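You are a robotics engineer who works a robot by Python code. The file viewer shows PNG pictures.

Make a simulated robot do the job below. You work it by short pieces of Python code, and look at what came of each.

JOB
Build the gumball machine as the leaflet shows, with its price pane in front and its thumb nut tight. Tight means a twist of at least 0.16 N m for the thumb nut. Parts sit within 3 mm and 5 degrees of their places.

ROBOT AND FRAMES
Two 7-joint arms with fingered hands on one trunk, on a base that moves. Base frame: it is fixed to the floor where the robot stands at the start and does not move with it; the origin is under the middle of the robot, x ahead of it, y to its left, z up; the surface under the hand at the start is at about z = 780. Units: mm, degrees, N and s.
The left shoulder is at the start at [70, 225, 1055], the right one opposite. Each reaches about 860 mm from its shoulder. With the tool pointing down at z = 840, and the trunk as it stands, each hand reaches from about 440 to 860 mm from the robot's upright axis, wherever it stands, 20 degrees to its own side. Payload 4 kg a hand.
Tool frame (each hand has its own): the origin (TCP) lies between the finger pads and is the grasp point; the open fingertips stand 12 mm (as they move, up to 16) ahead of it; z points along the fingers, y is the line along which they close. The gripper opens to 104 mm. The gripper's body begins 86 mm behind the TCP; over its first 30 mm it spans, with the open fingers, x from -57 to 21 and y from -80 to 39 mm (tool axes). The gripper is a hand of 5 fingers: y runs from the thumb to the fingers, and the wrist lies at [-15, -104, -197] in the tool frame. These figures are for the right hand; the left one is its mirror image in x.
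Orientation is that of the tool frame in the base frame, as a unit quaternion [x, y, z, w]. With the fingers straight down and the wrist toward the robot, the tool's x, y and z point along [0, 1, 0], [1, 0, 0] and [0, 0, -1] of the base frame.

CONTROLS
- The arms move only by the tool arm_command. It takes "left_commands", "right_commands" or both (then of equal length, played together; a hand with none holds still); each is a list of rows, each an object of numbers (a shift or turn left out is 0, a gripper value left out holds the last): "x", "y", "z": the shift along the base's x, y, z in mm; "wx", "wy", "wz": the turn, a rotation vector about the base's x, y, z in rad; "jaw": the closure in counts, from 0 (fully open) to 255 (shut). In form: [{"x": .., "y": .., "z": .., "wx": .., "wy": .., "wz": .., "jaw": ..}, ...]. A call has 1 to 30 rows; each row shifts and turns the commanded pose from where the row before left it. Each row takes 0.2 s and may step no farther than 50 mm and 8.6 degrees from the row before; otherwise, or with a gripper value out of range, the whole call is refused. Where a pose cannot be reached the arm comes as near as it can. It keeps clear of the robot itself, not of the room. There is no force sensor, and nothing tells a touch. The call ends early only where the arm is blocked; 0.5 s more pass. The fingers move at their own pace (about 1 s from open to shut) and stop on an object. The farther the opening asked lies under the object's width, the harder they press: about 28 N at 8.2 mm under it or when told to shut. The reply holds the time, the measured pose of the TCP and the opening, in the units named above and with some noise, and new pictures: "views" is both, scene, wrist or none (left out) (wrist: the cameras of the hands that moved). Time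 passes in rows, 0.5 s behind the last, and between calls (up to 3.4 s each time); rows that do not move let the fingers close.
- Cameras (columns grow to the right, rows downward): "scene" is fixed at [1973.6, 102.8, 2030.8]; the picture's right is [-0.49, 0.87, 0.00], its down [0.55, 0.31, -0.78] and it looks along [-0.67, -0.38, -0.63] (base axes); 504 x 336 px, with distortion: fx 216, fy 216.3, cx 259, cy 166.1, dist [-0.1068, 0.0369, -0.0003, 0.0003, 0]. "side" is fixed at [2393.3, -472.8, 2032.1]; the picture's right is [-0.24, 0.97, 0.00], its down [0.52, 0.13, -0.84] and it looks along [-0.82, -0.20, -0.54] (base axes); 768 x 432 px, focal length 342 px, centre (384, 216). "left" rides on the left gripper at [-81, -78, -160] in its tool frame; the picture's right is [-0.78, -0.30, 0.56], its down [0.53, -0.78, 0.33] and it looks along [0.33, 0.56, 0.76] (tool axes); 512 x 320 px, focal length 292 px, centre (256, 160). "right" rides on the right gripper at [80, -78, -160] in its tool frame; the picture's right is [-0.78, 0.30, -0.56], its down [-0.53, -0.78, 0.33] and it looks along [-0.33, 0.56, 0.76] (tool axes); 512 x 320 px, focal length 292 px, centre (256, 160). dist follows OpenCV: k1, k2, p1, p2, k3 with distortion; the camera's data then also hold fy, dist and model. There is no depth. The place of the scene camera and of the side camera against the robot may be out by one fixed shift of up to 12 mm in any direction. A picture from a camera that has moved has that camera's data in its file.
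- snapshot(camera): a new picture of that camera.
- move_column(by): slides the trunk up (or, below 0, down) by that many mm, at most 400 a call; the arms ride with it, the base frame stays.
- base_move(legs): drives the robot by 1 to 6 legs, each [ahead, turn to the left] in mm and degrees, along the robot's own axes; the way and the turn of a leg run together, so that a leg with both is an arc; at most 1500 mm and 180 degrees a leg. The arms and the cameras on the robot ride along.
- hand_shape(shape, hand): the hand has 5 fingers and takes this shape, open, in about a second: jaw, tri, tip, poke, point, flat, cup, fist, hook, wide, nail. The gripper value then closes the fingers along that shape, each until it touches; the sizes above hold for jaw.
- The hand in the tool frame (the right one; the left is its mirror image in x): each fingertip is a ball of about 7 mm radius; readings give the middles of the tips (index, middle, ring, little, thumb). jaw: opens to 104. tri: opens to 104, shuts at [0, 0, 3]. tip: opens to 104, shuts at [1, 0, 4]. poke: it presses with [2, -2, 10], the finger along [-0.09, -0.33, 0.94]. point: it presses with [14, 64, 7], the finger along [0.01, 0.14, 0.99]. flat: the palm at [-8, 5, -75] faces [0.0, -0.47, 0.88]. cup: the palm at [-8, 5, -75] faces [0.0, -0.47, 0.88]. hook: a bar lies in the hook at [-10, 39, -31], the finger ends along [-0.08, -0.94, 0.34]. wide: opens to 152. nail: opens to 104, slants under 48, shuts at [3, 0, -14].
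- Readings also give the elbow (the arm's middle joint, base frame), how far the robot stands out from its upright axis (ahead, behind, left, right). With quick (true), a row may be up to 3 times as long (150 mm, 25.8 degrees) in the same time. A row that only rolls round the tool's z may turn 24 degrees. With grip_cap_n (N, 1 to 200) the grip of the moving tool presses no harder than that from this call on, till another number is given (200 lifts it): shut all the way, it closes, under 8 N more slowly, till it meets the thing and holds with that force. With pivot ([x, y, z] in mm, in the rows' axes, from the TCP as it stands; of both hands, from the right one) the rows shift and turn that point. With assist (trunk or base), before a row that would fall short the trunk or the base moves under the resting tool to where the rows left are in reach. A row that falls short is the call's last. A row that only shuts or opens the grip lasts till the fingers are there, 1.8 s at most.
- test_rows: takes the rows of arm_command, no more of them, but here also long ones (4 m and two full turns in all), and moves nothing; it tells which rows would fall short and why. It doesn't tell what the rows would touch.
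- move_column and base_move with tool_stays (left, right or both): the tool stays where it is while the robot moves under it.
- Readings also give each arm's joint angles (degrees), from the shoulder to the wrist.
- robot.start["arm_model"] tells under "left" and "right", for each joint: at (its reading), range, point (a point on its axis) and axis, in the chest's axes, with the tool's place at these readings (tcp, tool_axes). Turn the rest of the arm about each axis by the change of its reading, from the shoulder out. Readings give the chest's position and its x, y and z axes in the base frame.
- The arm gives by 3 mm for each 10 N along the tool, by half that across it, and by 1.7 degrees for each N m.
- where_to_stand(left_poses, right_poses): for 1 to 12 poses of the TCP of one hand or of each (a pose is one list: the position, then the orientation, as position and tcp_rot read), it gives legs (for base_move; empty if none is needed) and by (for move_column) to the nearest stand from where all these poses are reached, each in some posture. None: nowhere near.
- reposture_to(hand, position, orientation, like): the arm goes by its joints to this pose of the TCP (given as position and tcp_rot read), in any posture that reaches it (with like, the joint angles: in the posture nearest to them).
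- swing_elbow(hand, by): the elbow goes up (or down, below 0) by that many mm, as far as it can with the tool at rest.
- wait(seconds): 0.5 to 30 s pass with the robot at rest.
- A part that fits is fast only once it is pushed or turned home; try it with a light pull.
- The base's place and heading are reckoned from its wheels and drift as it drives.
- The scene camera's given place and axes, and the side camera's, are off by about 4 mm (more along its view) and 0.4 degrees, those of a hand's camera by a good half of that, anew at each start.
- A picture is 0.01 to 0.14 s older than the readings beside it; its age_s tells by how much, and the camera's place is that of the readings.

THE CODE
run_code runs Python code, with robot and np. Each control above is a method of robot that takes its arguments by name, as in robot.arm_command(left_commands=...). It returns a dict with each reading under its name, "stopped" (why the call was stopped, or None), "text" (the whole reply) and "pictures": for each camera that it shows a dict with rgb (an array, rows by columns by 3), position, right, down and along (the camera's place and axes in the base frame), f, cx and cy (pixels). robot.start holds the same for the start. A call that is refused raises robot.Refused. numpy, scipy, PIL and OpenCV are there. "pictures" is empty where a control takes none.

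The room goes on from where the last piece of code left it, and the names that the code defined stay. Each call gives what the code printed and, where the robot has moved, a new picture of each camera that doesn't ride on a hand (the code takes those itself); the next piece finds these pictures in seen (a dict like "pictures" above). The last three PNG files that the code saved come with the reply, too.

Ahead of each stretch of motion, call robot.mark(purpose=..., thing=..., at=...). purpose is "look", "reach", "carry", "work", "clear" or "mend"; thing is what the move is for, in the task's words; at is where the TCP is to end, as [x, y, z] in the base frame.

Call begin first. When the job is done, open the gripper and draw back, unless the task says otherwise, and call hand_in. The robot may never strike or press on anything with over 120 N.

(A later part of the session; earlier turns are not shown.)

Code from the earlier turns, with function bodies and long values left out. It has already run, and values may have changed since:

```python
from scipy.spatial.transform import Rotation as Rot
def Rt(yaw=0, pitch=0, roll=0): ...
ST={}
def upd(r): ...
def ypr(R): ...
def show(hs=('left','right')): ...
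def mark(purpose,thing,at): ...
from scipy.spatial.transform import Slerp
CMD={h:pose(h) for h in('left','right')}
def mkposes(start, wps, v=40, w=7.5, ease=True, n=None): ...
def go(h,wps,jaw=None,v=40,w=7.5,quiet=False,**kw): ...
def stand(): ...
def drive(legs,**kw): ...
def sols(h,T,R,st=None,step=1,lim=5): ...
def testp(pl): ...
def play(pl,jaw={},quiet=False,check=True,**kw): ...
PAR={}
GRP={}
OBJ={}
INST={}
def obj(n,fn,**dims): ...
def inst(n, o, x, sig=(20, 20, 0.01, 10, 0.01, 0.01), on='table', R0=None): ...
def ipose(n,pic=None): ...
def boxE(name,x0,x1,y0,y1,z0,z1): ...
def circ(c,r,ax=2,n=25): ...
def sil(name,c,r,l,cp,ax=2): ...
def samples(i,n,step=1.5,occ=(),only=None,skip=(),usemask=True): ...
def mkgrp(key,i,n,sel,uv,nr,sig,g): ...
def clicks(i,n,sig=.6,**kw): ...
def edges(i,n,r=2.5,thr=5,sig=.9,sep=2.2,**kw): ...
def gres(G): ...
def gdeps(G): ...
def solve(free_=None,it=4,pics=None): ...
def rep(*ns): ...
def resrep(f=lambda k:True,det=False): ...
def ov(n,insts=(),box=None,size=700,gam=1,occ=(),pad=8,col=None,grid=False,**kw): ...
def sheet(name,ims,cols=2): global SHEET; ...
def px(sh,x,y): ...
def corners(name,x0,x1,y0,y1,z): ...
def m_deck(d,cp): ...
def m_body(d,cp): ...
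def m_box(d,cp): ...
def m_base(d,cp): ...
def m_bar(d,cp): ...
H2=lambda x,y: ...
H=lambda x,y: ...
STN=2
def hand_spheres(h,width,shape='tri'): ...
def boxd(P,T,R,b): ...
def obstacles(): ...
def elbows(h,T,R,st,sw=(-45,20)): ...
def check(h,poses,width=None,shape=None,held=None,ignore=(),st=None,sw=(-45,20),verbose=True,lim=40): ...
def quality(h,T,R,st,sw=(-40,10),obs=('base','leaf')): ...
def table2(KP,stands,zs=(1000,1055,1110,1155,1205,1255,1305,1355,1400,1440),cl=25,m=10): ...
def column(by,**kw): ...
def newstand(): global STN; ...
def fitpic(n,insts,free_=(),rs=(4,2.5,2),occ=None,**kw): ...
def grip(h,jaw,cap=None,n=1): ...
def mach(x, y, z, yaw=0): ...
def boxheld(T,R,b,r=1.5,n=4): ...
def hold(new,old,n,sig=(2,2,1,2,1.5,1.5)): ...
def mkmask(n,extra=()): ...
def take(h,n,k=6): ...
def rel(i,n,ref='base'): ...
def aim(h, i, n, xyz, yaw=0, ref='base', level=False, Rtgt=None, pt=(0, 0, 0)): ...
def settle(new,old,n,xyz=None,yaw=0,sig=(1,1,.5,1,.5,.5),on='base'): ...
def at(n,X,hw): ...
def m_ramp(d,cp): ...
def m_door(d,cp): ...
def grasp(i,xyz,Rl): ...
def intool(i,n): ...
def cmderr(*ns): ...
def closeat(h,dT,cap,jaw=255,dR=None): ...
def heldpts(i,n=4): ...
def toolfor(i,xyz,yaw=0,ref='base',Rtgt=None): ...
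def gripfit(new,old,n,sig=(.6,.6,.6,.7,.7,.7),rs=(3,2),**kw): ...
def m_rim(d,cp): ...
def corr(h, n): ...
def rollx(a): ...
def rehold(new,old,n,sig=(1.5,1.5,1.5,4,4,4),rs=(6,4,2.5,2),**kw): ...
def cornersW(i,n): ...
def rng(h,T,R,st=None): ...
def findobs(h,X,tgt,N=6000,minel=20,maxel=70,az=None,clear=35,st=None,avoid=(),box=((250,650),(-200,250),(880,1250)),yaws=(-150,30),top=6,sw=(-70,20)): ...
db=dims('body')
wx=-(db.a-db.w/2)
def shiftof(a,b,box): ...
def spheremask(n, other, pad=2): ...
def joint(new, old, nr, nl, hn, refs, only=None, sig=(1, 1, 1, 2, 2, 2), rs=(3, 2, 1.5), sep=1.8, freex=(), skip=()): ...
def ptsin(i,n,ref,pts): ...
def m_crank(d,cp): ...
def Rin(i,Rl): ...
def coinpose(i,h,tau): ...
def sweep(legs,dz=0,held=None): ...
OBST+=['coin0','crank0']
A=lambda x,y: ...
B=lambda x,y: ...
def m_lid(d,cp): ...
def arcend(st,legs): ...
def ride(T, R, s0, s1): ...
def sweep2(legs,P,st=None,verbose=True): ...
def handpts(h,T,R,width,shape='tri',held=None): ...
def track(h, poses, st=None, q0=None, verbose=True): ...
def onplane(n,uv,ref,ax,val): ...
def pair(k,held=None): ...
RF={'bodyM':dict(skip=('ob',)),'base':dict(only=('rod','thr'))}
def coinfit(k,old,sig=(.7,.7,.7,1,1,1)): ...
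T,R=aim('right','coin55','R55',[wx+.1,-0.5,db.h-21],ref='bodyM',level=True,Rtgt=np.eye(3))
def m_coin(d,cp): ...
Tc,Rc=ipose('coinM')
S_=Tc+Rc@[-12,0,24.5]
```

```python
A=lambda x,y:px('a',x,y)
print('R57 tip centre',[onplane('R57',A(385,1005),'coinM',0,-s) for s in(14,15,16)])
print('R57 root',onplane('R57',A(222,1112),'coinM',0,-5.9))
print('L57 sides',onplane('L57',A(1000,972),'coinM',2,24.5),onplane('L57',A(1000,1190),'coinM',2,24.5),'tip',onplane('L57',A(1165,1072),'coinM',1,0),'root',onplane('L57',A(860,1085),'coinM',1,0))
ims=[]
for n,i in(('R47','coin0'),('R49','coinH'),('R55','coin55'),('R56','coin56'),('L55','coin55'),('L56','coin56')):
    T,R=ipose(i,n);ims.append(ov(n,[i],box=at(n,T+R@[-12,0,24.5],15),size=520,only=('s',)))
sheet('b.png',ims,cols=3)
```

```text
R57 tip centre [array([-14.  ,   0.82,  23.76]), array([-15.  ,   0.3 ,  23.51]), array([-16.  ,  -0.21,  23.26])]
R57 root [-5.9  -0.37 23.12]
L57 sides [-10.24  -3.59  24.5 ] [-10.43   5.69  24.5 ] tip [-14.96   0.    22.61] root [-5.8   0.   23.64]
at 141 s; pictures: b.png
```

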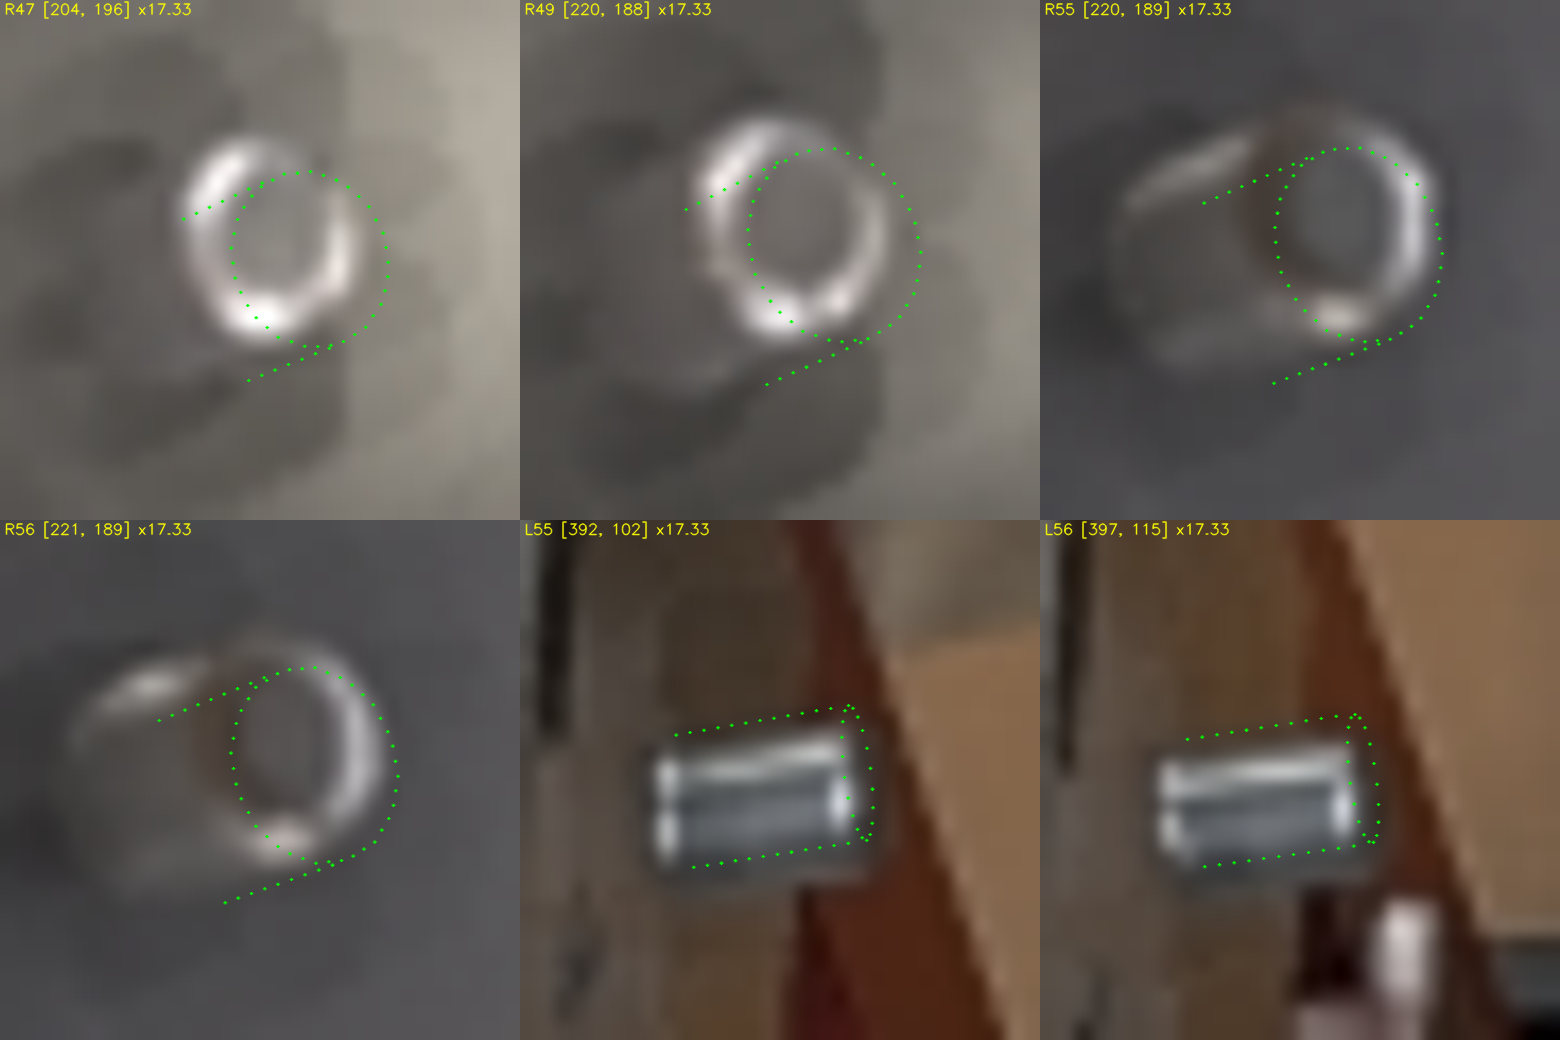

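```python
def setd(o,**kw):
    for k,v in kw.items():
        j=OBJ[o]['keys'].index(k);v,s=(v if isinstance(v,tuple) else (v,None));PAR['d_'+o]['x'][j]=v;PAR['d_'+o]['m'][j]=v
        if s is not None: PAR['d_'+o]['s'][j]=s
setd('coin',sz=23.25,sw=3.9,sl=14.6);OBST.append('coinM');PAR['p_doorM']['x'][2]=13
print(INST['crank0']['R0'].round(2))
inst('crankM','crank',[-6.2,0,23.25,0,0,0],[.3,.3,.3,.3,3,.3],on='coinM')
Tk,Rk=ipose('crankM');Tk0,Rk0=ipose('crank0');print(Tk,Tk0)
s5=(93,-10,49.1,1280)
for nm,Rl in(('A',Rt(0,90)),('B',Rt(180,-90))):
    Tg=Tk0+Rk0@[-21.5,0,0];Rg=Rk0@Rl;Tf=Tk+Rk@[-21.5,0,0];Rff=Rk@Rl
    print(nm,'pick',Tg.round(),ypr(Rg).round(),rng('right',Tg,Rg,s5));print('  place',Tf.round(),Rff.round(2).tolist())
    for st in((-32,-70,0,1280),(-32,-70,0,1150),(25,-42,0,1280),(-32,-70,20,1280),(-100,-100,0,1280)): print('   ',st,rng('right',Tf,Rff,st))
    print('   L',rng('left',Tf,Rff,(-32,-70,0,1280)))
sheet('a.png',[ov(n,['crank0'],size=600,pad=5,gam=.7) for n in('R46','R47','R48','R49','L46','L47')],cols=3)
```

```text
[[ 0.  0.  1.]
 [ 0.  1.  0.]
 [-1.  0.  0.]]
[ 388.77 -219.97  875.32] [821.09 117.87 780.13]
A pick [821. 118. 802.] [60. -0.  0.] sw -124..47 best 62 at 10 q=[46, 60, -75, 64, 90, -23, -14]
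  place [ 367. -220.  875.] [[0.02, 0.0, 1.0], [1.0, 0.0, -0.02], [-0.0, 1.0, -0.0]]
    (-32, -70, 0, 1280) sw -91..-16 best 29 at -61 q=[-8, 22, -51, 76, -133, -86, 142]
    (-32, -70, 0, 1150) sw -96..-6 best 35 at -51 q=[-8, 37, -56, 109, -121, -77, 122]
    (25, -42, 0, 1280) sw -91..-24 best 25 at -61 q=[-16, 27, -49, 80, -136, -90, 144]
    (-32, -70, 20, 1280) sw -86..-26 best 24 at -64 q=[-28, 18, -25, 81, -139, -90, 146]
    (-100, -100, 0, 1280) sw -89..-7 best 29 at -59 q=[2, 17, -52, 68, -130, -83, 143]
   L none
B pick [821. 118. 802.] [-120.    0.    0.] none
  place [ 367. -220.  875.] [[-0.02, -0.0, 1.0], [-1.0, -0.0, -0.02], [0.0, -1.0, -0.0]]
    (-32, -70, 0, 1280) sw -116..18 best 20 at -4 q=[53, 36, -123, 123, -18, -93, -62]
    (-32, -70, 0, 1150) none
    (25, -42, 0, 1280) sw -124..3 best 15 at -11 q=[47, 41, -127, 128, -28, -97, -62]
    (-32, -70, 20, 1280) sw -124..17 best 14 at -109 q=[-47, -1, -7, 129, -40, -38, -135]
    (-100, -100, 0, 1280) sw -119..30 best 29 at -7 q=[52, 33, -111, 114, -12, -84, -70]
   L sw -112..-7 best 13 at -59 q=[24, -10, -90, 83, -29, -92, -92]
at 141 s; pictures: a.png
```

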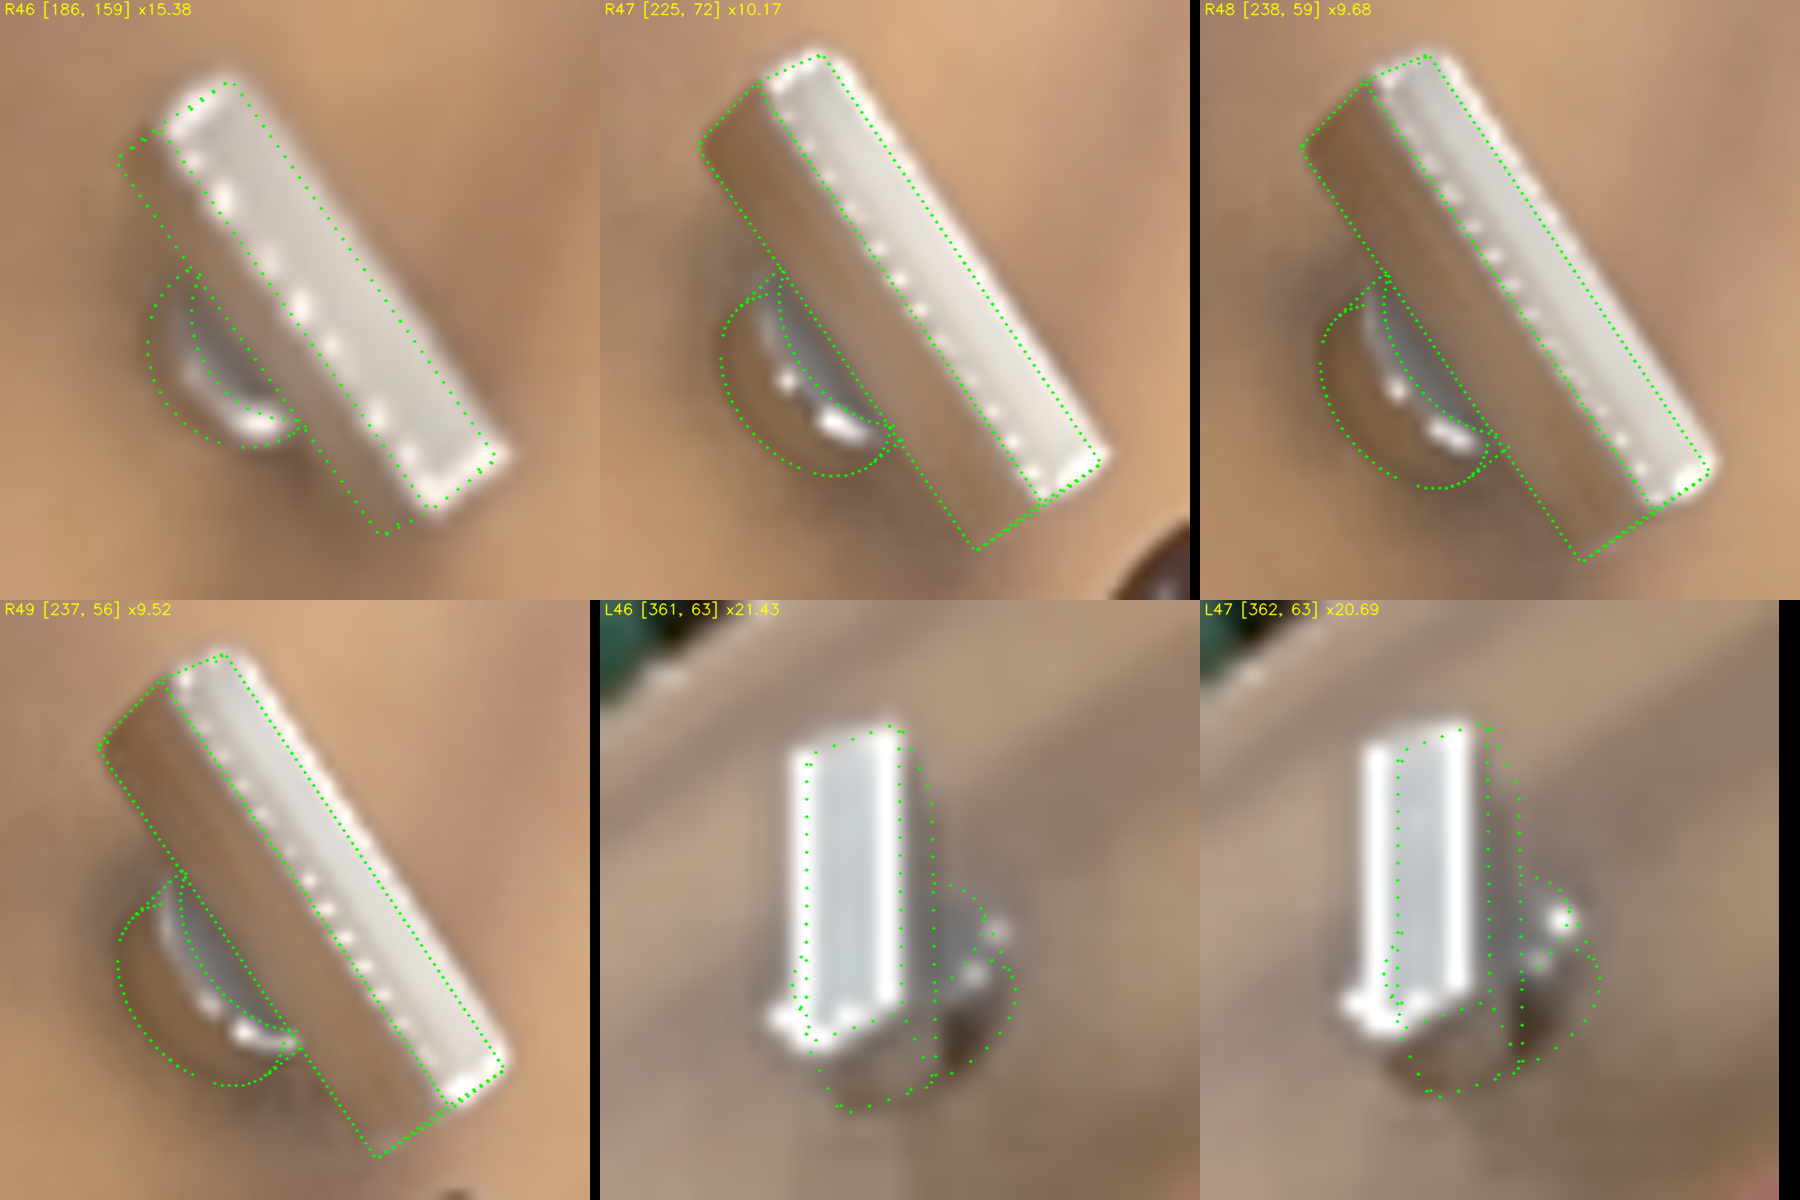

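```python
LEG=[[140,50]];s2=arcend(stand(),LEG);print(s2)
Tg=Tk0+[0,0,21.5];Rg=Rk0@Rt(0,90)
Tpre,Rpre=ride(Tg+[-15,-20,135],Rg,s2,stand());print(Tpre,ypr(Rpre))
T0,R0=CMD['right'];sl=Slerp([0,1],Rot.from_matrix([R0,Rpre]))
ps=mkposes(CMD['right'],[(T0+[-22,-4,14],R0),(np.array([372,-290,965.]),sl(.15).as_matrix()),(np.array([410,-420,965.]),sl(.55).as_matrix()),(Tpre,Rpre)],v=42)
check('right',ps,width=91,sw=(-60,60));track('right',ps,verbose=False)
TL=np.array([423,-67,1115.]);RL=Rt(-55,15,-3)
pl=mkposes(CMD['left'],[(TL,RL)],n=8)
print(len(ps),testp({'right':ps,'left':pl}))
sweep2(LEG,{'r':handpts('right',Tpre,Rpre,30,'tri'),'l':handpts('left',TL,RL,104,'jaw')})
```

```text
(np.float64(88.80426160157485), np.float64(-12.236504585861809), 49.69999999999998, np.float64(1279.9))
[ 511.01 -547.6   936.63] [ 9.6 -0.  -0. ]
check 17 {'hand-bodyM': (19, 0, 16), 'hand-coinM': (21, 0, 16)}
17 True
sweep ends [ 89. -12.] 49.7 {}
at 141 s; pictures: scene, side
```

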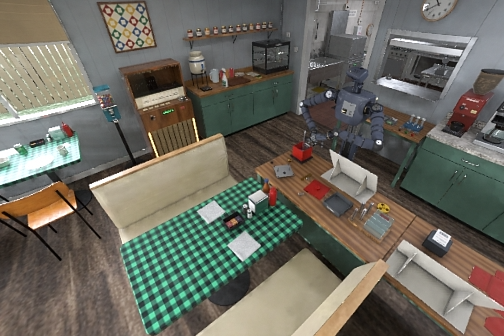

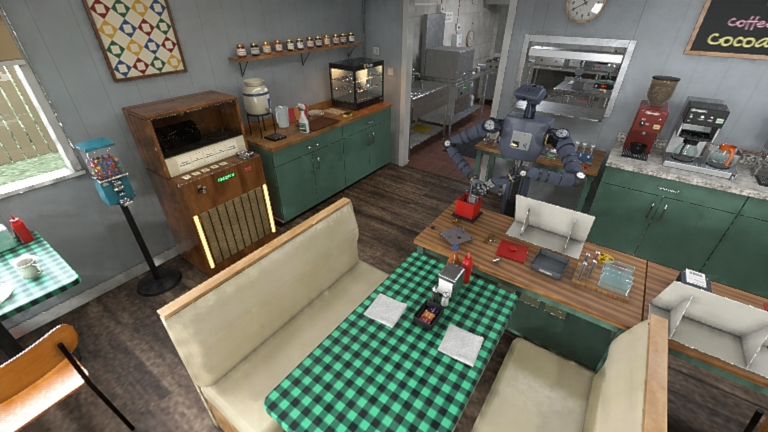

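```python
mark('reach','crank',Tg)
play({'right':ps,'left':pl},{'right':[None]*4+[170]})
m=sweep(LEG)
if m>30:
    drive(LEG);newstand();PAR['st_%d'%STN]['x'][:]=PAR['st_5']['x'];PAR['st_%d'%STN]['m'][:]=PAR['st_5']['x']
    take('right','R58');take('left','L58')
    sheet('a.png',[ov('R58',['crank0','lid0','bar0'],box=(0,0,512,320),size=1200)],cols=1)
```

```text
EXTRA {"left joints allow a turn about the tool's z of": [200.0, -130.0], "right joints allow a turn about the tool's z of": [190.0, -90.0]}
right at [ 508.2 -548.8  936.2] ypr [ 9.7 -0.2 -0. ] err [-2.8 -1.2 -0.4] [-0.   0.2  0.1] w 33.7 q [20, 27, 24, 87, 37, -85, -31] elb [ 153 -455 1014] {'cam': 237, 'wrist': 307, 'fore': 291, 'leaf': 532} n 17 t 147.1
left at [ 420.7  -65.9 1116.9] ypr [-55.1  14.8  -3.3] err [-2.3  1.1  1.9] [-0.   0.4 -0.1] w 103.5 q [68, 42, -66, 126, 63, -58, 28] elb [ 280  361 1194] {'cam': 291, 'wrist': 212, 'fore': 305, 'leaf': 198} n 17 t 147.1
sweep ends [ 90. -12.] 49.7 {'right arm-base': -54, 'right arm-bodyM': 57}
at 147 s; pictures: scene, side
```

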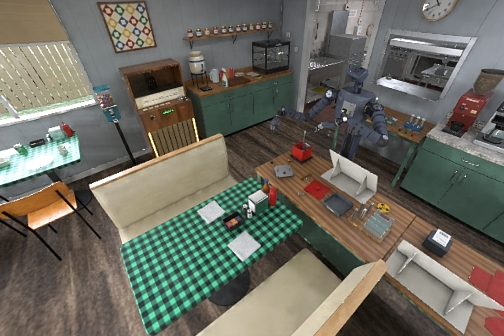

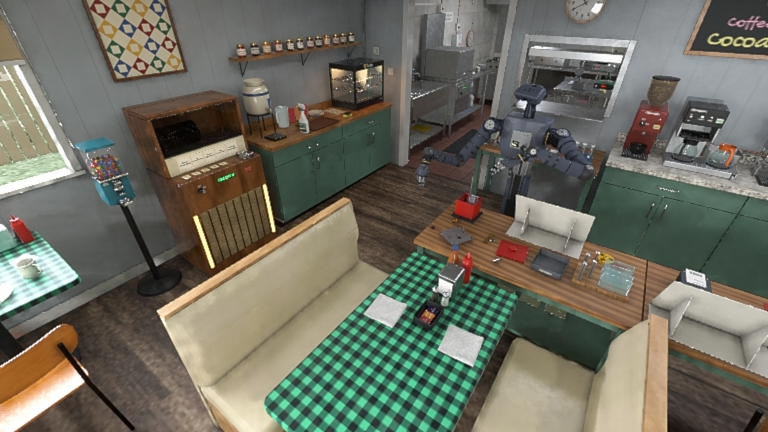

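```python
upd(robot.swing_elbow(hand='right',by=170));show(['right'])
m=sweep(LEG)
if m>30:
    drive(LEG);newstand();PAR['st_%d'%STN]['x'][:]=PAR['st_5']['x'];PAR['st_%d'%STN]['m'][:]=PAR['st_5']['x']
    take('right','R58');take('left','L58')
    sheet('a.png',[ov('R58',['crank0','lid0','bar0'],box=(0,0,512,320),size=1200)],cols=1)
```

```text
right [ 510.53 -549.25  937.  ] ypr [ 9.5  -0.14 -0.18] w 33.8 q [26.7, 71.3, -35.6, 87.1, 74.6, -45.0, -1.9] elb [ 103.68 -602.32 1182.9 ]
t 149.2 chest [ -33.52  -68.66 1280.3 ] head -0.3 stopped None
sweep ends [ 90. -12.] 49.7 {}
left [ 367.96  348.19 1116.9 ] ypr [-3.51 15.06 -2.86] w 103.5 q [68.2, 41.9, -65.9, 125.7, 62.3, -58.0, 27.7] elb [ -56.47  503.08 1194.7 ]
right [800.91 118.56 937.8 ] ypr [61.18 -0.21 -0.1 ] w 33.8 q [26.7, 71.2, -35.4, 87.1, 74.6, -45.3, -2.0] elb [ 591.55 -235.12 1184.2 ]
t 152.0 chest [  88.54  -10.39 1282.4 ] head 51.6 stopped None
at 152 s; pictures: scene, side, a.png
```

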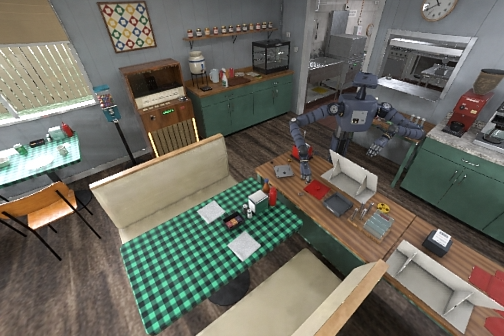

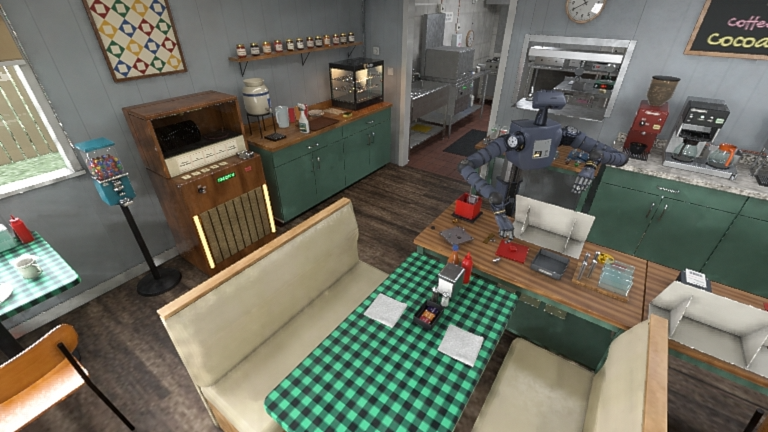

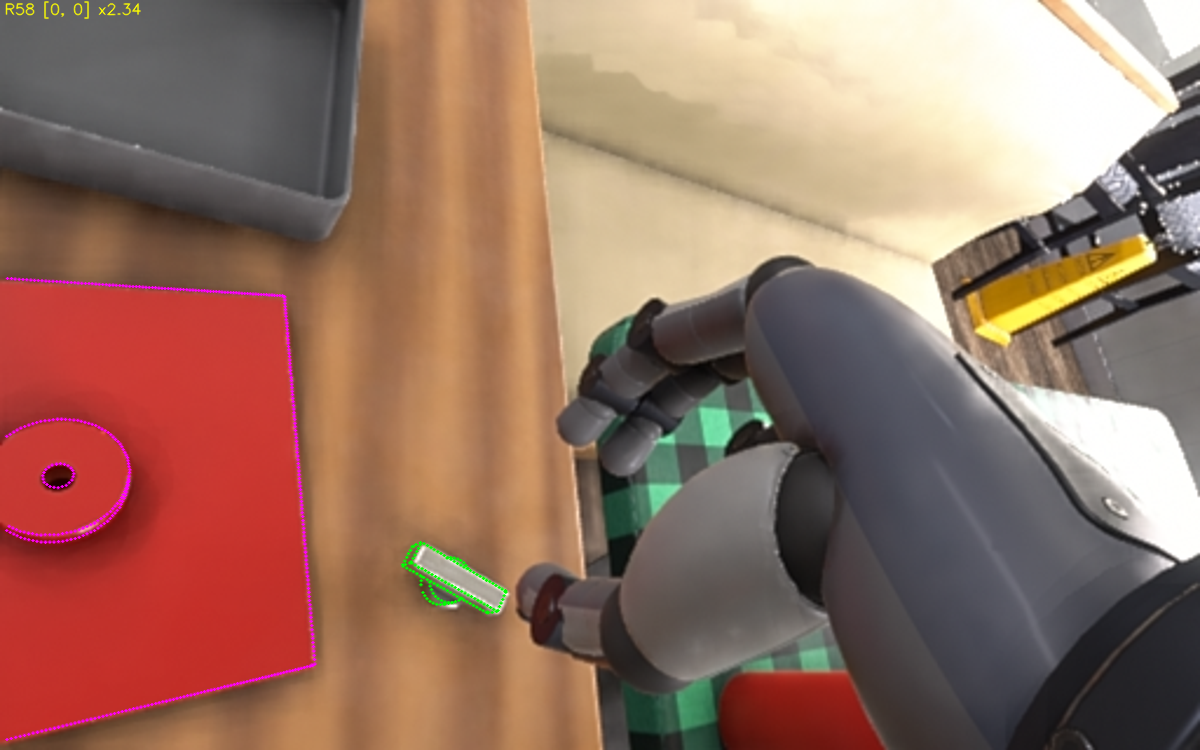

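```python
for r_ in(3,2):
    edges('lid0','R58',r=r_,only=('ot','boss','hole'),sep=1.5);edges('crank0','R58',r=r_,only=('ob','ov','ot'),sep=1.2)
    solve(['st_%d'%STN,'pic_R58'],it=2)
resrep(lambda k:k[1]=='R58');rep('st_%d'%STN,'pic_R58')
Tg,Rg=grasp('crank0',[-21.3,0,0],Rt(0,90));print(Tg,ypr(Rg))
ps=mkposes(CMD['right'],[(Tg+[0,0,24],Rg)],v=36);check('right',ps,sw=(-30,10))
sols('right',Tg,Rg,lim=45)
sheet('a.png',[ov('R58',['crank0'],size=700,pad=6,gam=.7)],cols=1)
```

```text
('lid0', 'R58', 'e') 407 med|r| 0.10 ; ('crank0', 'R58', 'e') 58 med|r| 0.16 ; 
st_7 [0.44 3.96 0.55] +- [0.96 0.93 0.1 ]
pic_R58 [-0.01  0.02 -0.29 -0.    0.   -0.  ] +- [0.69 0.69 0.25 0.08 0.08 0.09]
[823.81 110.33 801.43] [59.05 -0.    0.  ]
check 5 {'arm-base': (34, 2, ''), 'hand-crank0': (20, 4, 19), 'hand-table': (34, 4, 16)}
[ 17  31  13  64  46 -59 -37] 53 [ 506 -125 1019] {'cam': 363, 'wrist': 357, 'fore': 52, 'leaf': 129}
[ 18  26  21  64  40 -62 -42] 48 [ 495 -103 1010] {'cam': 363, 'wrist': 357, 'fore': 68, 'leaf': 110}
[ 49  64 -84  64 100 -19 -18] 62 [ 611 -175 1177] {'cam': 363, 'wrist': 357, 'fore': 132, 'leaf': 212}
[ 38  62 -65  64  90 -24 -17] 62 [ 600 -184 1155] {'cam': 363, 'wrist': 357, 'fore': 110, 'leaf': 208}
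[ 29  59 -49  64  83 -30 -17] 62 [ 587 -188 1132] {'cam': 363, 'wrist': 357, 'fore': 90, 'leaf': 202}
[ 23  56 -35  64  76 -35 -19] 62 [ 574 -188 1109] {'cam': 363, 'wrist': 357, 'fore': 72, 'leaf': 194}
[ 19  51 -23  64  70 -40 -22] 62 [ 560 -184 1087] {'cam': 363, 'wrist': 357, 'fore': 58, 'leaf': 185}
[ 17  46 -13  64  64 -45 -25] 62 [ 545 -175 1066] {'cam': 363, 'wrist': 357, 'fore': 48, 'leaf': 174}
[ 16  41  -3  64  58 -50 -29] 62 [ 531 -162 1047] {'cam': 363, 'wrist': 357, 'fore': 42, 'leaf': 161}
[ 16  36   5  64  52 -55 -33] 58 [ 518 -145 1032] {'cam': 363, 'wrist': 357, 'fore': 43, 'leaf': 146}
at 152 s; pictures: a.png
```

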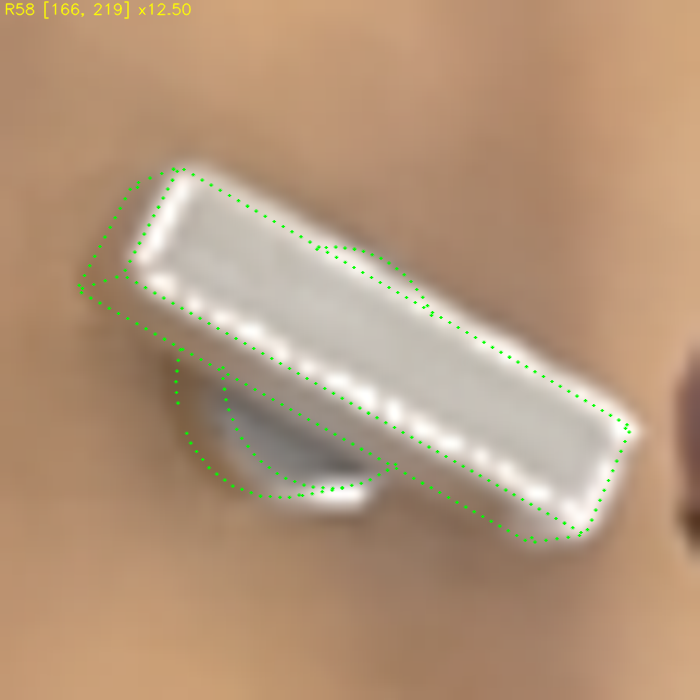

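```python
go('right',[(Tg+[0,0,22],Rg)],v=36)
take('right','R59');take('left','L59')
for r_ in(3,2):
    edges('lid0','R59',r=r_,only=('ot','boss','hole'),sep=1.5);edges('crank0','R59',r=r_,only=('ob','ov'),sep=1.2);solve(['pic_R59'],it=2)
resrep(lambda k:k[1]=='R59');cmderr('R59');print(intool('crank0','R59'),ST['right_fingertips'])
sheet('a.png',[ov('R59',['crank0'],size=800,pad=10,gam=.7),ov('R59',[],box=at('R59',Tk0+[0,0,12],40),size=800,gam=.7)],cols=2)
```

```text
EXTRA {"right joints allow a turn about the tool's z of": [0.0, -50.0]}
right at [822.5 108.6 822.9] ypr [59.   0.2 -0.1] err [-1.3 -1.7 -0.5] [ 0.1 -0.1 -0. ] w 33.8 q [24, 60, -37, 69, 76, -35, -15] elb [ 579 -201 1126] {'cam': 360, 'wrist': 354, 'fore': 79, 'leaf': 204} n 5 t 153.7
('lid0', 'R59', 'e') 406 med|r| 0.11 ; ('crank0', 'R59', 'e') 93 med|r| 0.66 ; 
R59 seen-cmd [-0.08 -1.33 -0.9 ] [ 0.09 -0.16  0.05] reads [-1.3 -1.7 -0.5] [-0.3 -0.7 -2.2]
(array([-42.4 ,  -0.61,  -1.18]), array([ 161.  ,   89.84, -161.09])) [[7.5, 24.0, 3.3], [-9.8, 23.6, 4.5], [-25.8, -7.1, -56.1], [-36.1, -8.1, -62.9], [0.7, -25.4, 3.3]]
at 154 s; pictures: scene, side, a.png
```

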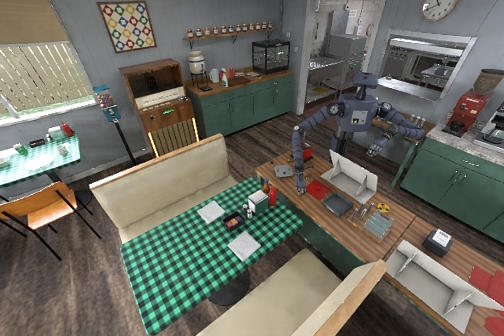

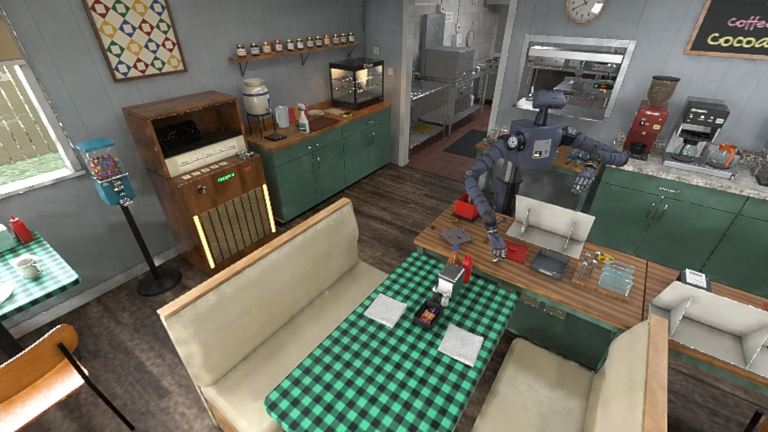

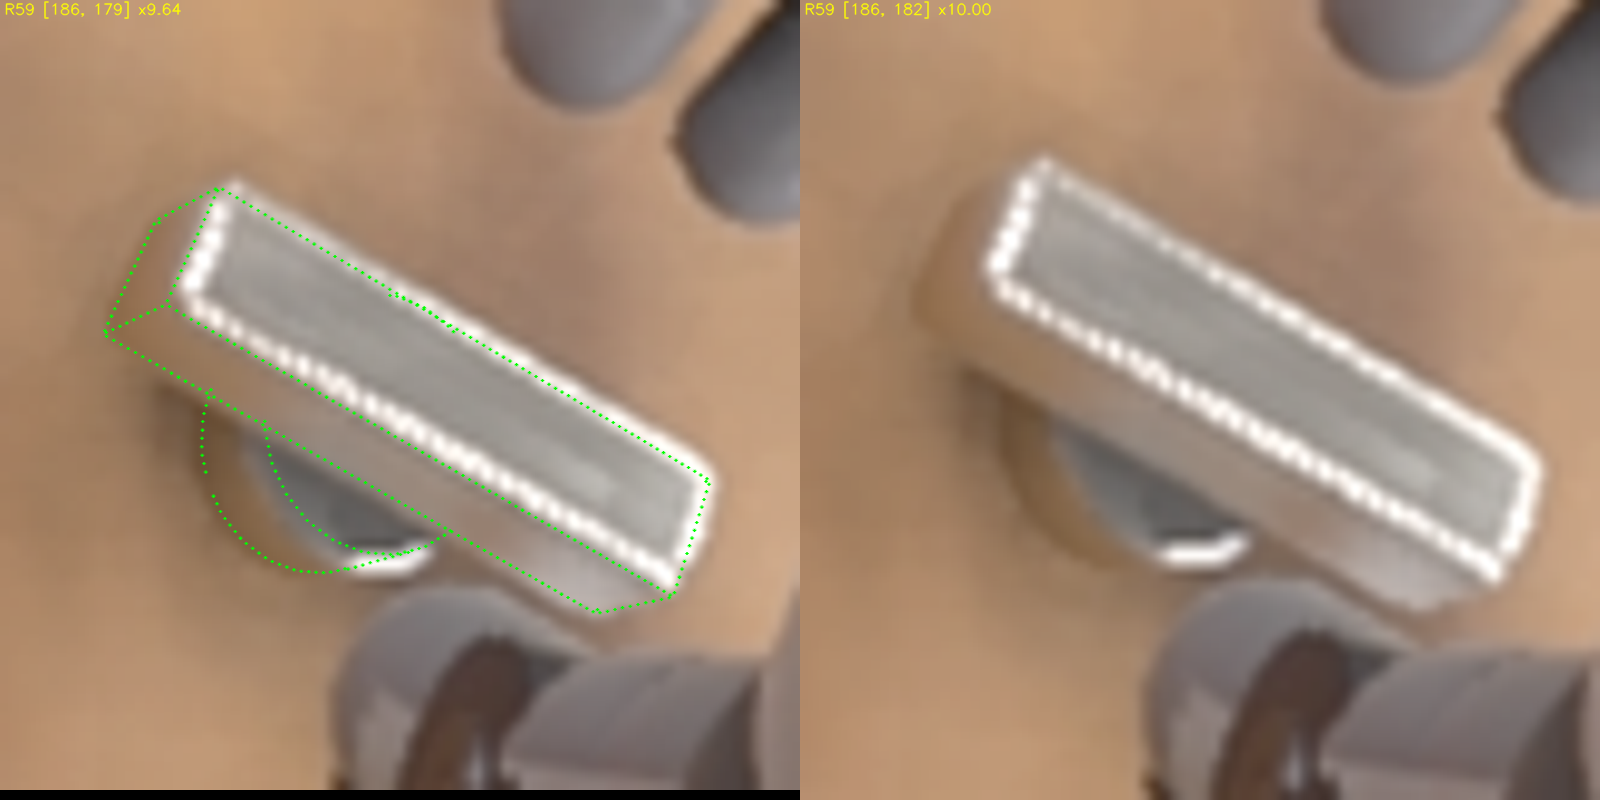

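```python
def m_crank(d,cp):
    e={**boxE('o',-d.x1,-d.x0,-d.l,d.l,-d.w,d.w),'hub0':circ((-.3,0,0),d.r,0),'hub1':circ((-d.hh,0,0),d.r,0),**sil('hs',(-d.hh,0,0),d.r,d.hh,cp,0)}
    r=d.r*.8
    return dict(e=e,b=[(-d.x1,-d.x0,-d.l,d.l,-d.w,d.w),(-d.hh,0,-r,r,-r,r),(-d.hh,0,-d.r*.97,d.r*.97,-r*.3,r*.3),(-d.hh,0,-r*.3,r*.3,-d.r*.97,d.r*.97)],p={a+b+c:(x,y,z) for a,x in(('f',-d.x1),('k',-d.x0)) for b,y in(('L',d.l),('R',-d.l)) for c,z in(('u',d.w),('d',-d.w))})
for k in [k for k in GRP if INST[k[0]]['o']=='crank']: GRP.pop(k)
obj('crank',m_crank,x0=(10.5,1),x1=(22,1),l=(23,.5),w=(5,.3),r=(10.8,1),hh=(9.7,1))
PS=('R46','R47','R48','R49','R58','R59')
for r_ in(2,1.5,1.5):
    for n in PS: edges('crank0',n,r=r_,sep=1.2,thr=4)
    solve(['p_crank0','d_crank']+['pic_'+n for n in PS],it=2)
rep('p_crank0','d_crank');resrep(lambda k:k[0]=='crank0',det=True);print(intool('crank0','R59'))
sheet('a.png',[ov(n,['crank0'],size=600,pad=5,gam=.7) for n in('R47','R49','R58','R59','L46','L59')],cols=3)
```

```text
p_crank0 [821.31 118.19   0.    59.76   0.     0.  ] +- [0.14 0.12 0.01 0.23 0.01 0.01]
d_crank x0=11.04(0.24) x1=22.19(0.20) l=23.37(0.13) w=5.64(0.06) r=11.29(0.15) hh=8.49(0.23)
('crank0', 'R46', 'e') {'otF': (-0.15, 18), 'obF': (0.07, 18), 'obB': (-0.11, 14), 'ovFR': (-0.16, 2), 'hub0': (-0.14, 9), 'hub1': (0.22, 8)}
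('crank0', 'R47', 'e') {'otF': (-0.2, 30), 'obF': (0.31, 31), 'obB': (-0.16, 24), 'obL': (0.15, 3), 'ovFL': (0.21, 3), 'hub0': (-0.02, 10), 'hub1': (0.11, 14)}
('crank0', 'R48', 'e') {'otF': (-0.29, 33), 'obF': (0.57, 34), 'obB': (-0.29, 27), 'obL': (0.02, 4), 'ovFL': (0.19, 3), 'hub0': (0.0, 15), 'hub1': (0.06, 15)}
('crank0', 'R49', 'e') {'otF': (-0.34, 33), 'obF': (0.47, 34), 'obB': (-0.21, 27), 'obL': (-0.04, 4), 'ovFL': (0.09, 3), 'hub0': (0.02, 13), 'hub1': (0.02, 15)}
('crank0', 'R58', 'e') {'otF': (0.09, 21), 'obF': (-0.3, 26), 'obB': (0.17, 18), 'obR': (-0.32, 2), 'ovFR': (-0.12, 5), 'ovFL': (0.01, 5), 'ovBL': (0.53, 2), 'hub0': (0.08, 10), 'hub1': (0.13, 13)}
('crank0', 'R59', 'e') {'otF': (0.23, 37), 'otL': (0.44, 2), 'obF': (-0.8, 38), 'obB': (0.33, 30), 'obR': (-0.43, 4), 'ovFR': (-0.17, 7), 'ovFL': (-0.36, 8), 'ovBL': (0.5, 9), 'hub0': (-0.1, 14), 'hub1': (-0.07, 16)}

(array([-42.56,  -0.54,  -1.52]), array([-146.13,   89.84,  145.99]))
at 154 s; pictures: a.png
```

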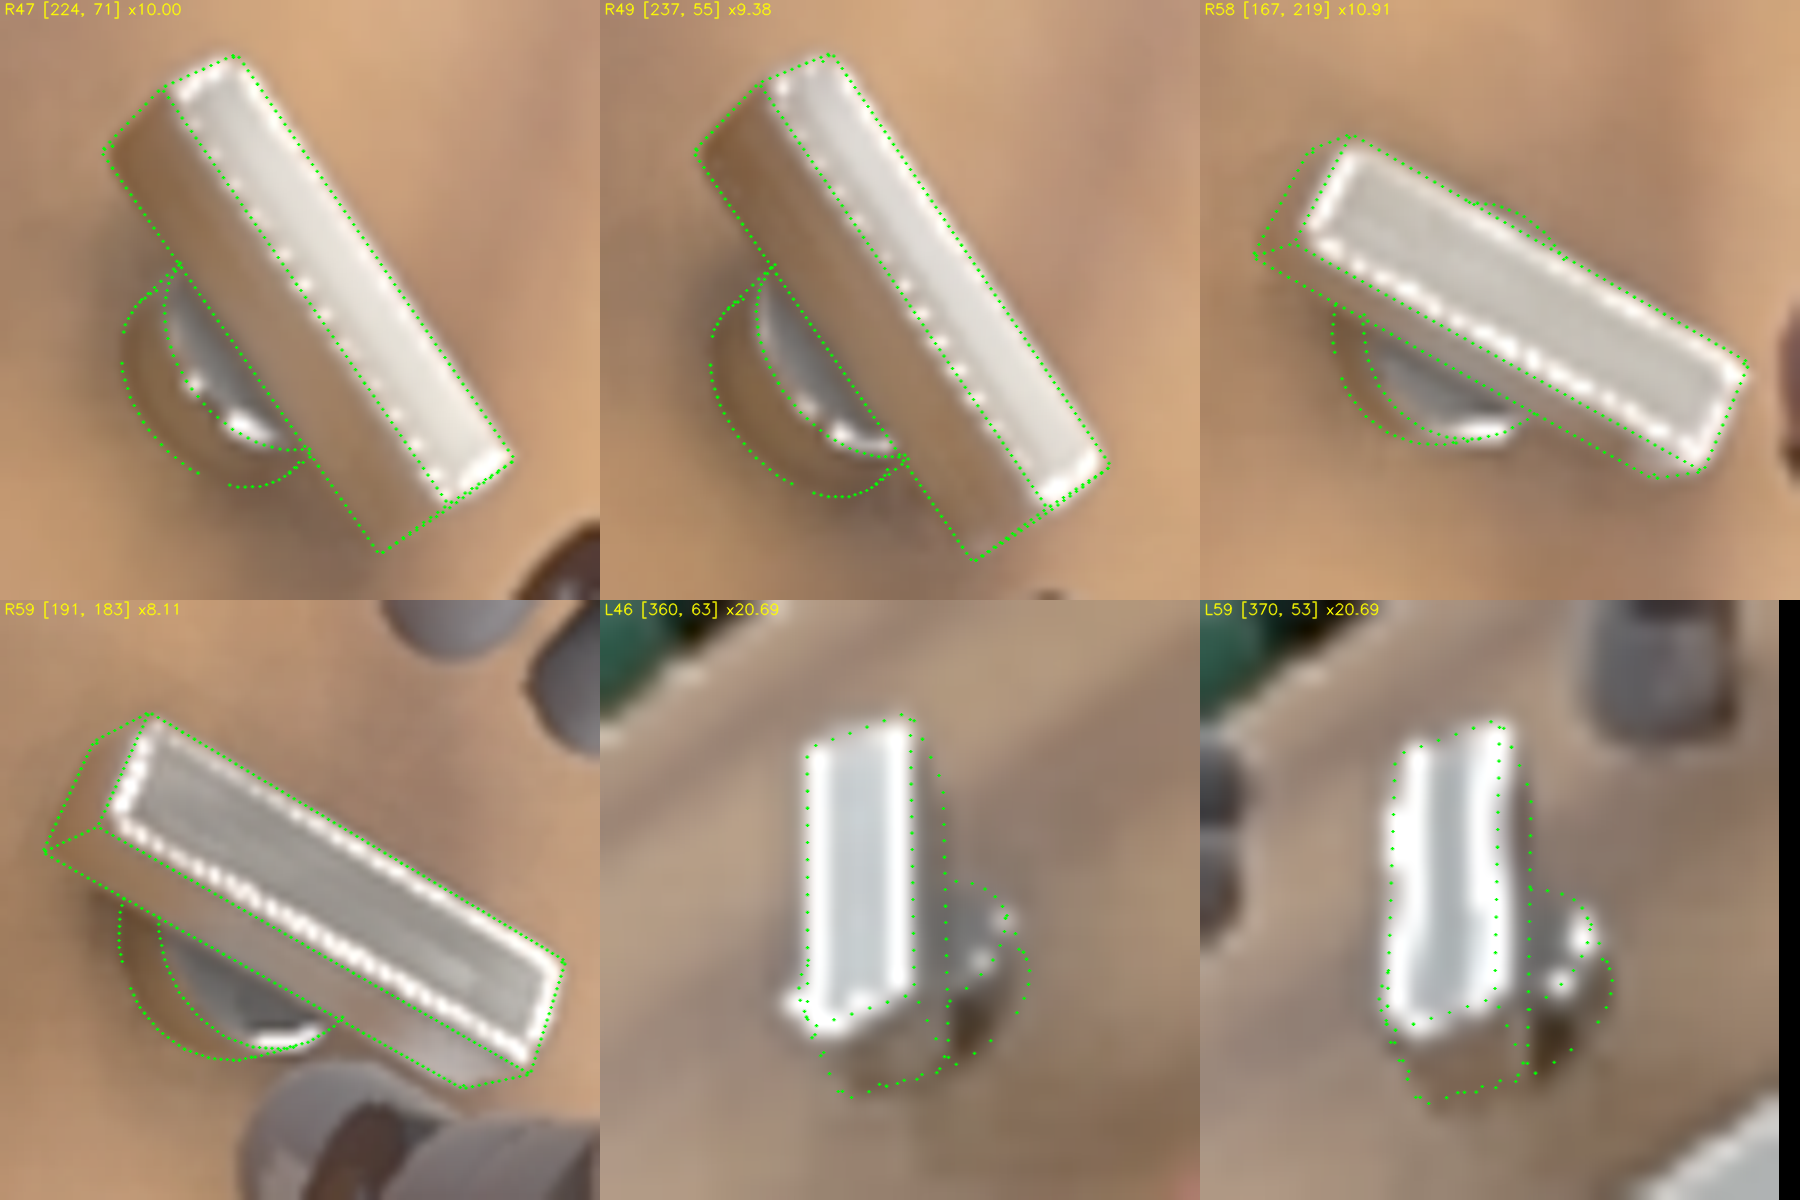

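```python
Tg,Rg=grasp('crank0',[-21.5,0.3,0.3],Rt(0,90));Tg=Tg+corr('right','R59');print(Tg-CMD['right'][0])
go('right',[(Tg,Rg)],v=12)
take('right','R60')
for r_ in(3,2):
    edges('lid0','R60',r=r_,only=('ot','boss','hole'),sep=1.5);edges('crank0','R60',r=r_,sep=1.2);solve(['pic_R60'],it=2)
resrep(lambda k:k[1]=='R60');cmderr('R60');print(intool('crank0','R60')[0],ST['right_fingertips'])
sheet('a.png',[ov('R60',['crank0'],size=700,pad=25,gam=.7)],cols=1)
```

```text
[  0.21   1.99 -21.06]
EXTRA {"right joints allow a turn about the tool's z of": [0.0, -50.0]}
right at [823.4 110.3 804.2] ypr [59.   0.2 -0.1] err [-0.6 -2.   1.8] [ 0.1 -0.1 -0.2] w 33.8 q [24, 57, -37, 65, 77, -34, -18] elb [ 576 -189 1113] {'cam': 362, 'wrist': 356, 'fore': 75, 'leaf': 196} n 3 t 154.5
('lid0', 'R60', 'e') 387 med|r| 0.09 ; ('crank0', 'R60', 'e') 145 med|r| 0.37 ; 
R60 seen-cmd [-0.07 -1.37  0.68] [ 0.07 -0.09 -0.15] reads [-0.6 -2.   1.8] [-0.6 -1.9 -0.7]
[-22.92   0.23   0.22] [[7.5, 24.0, 3.3], [-9.8, 23.6, 4.5], [-25.8, -7.1, -56.1], [-36.1, -8.1, -62.9], [0.7, -25.4, 3.3]]
at 155 s; pictures: scene, side, a.png
```

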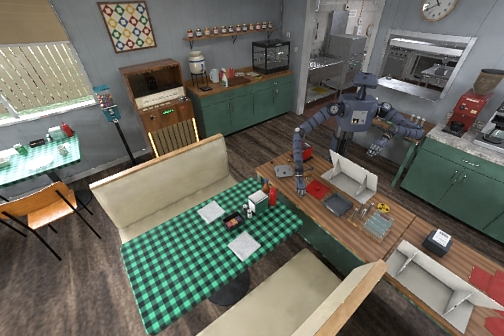

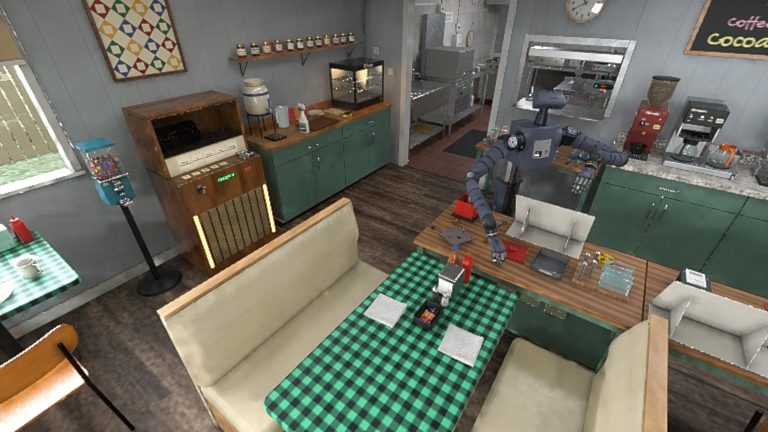

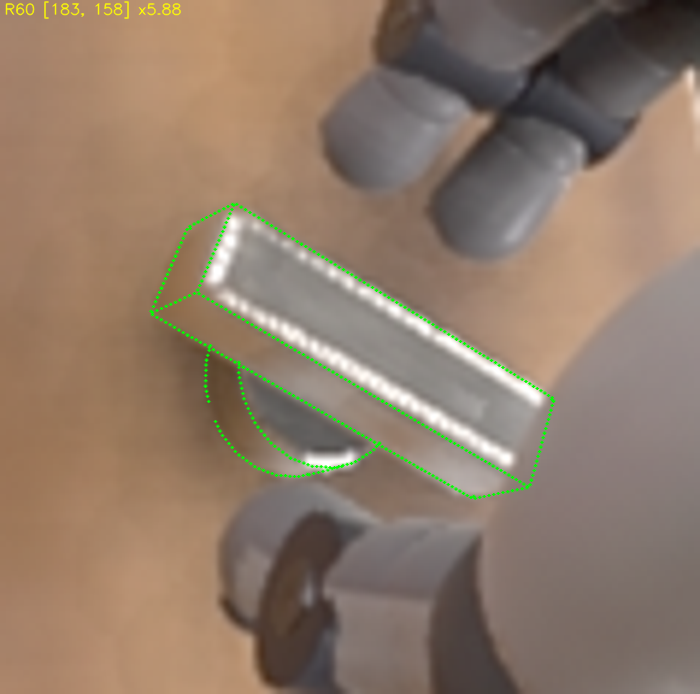

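```python
closeat('right',np.array([0,0,-1.6]),25)
take('right','R61')
edges('lid0','R61',r=2,only=('ot','boss','hole'),sep=1.5);solve(['pic_R61'],it=2)
rehold('crankH','crank0','R61',sig=(1.5,1.5,1,3,3,3),rs=(3,2,1.5),sep=1.2)
sheet('a.png',[ov('R61',['crankH'],size=700,pad=25,gam=.7)],cols=1)
```

```text
right w 7.1 [[9.4, 12.2, 3.6], [-8.4, 11.6, 5.5], [-25.5, -6.4, -54.6], [-36.1, -8.1, -62.9], [0.3, -10.7, 2.8]] t 156.2 None
('crankH', 'R61', 'e') 45 med|r| 0.20 ; 
TCP in part (array([-21.38,   0.21,  -1.13]), array([-176.72,   88.41,  175.35])) rel (array([357.64, 351.1 ,   0.27]), array([-159.58,   88.09,  139.12]))
at 156 s; pictures: scene, side, a.png
```

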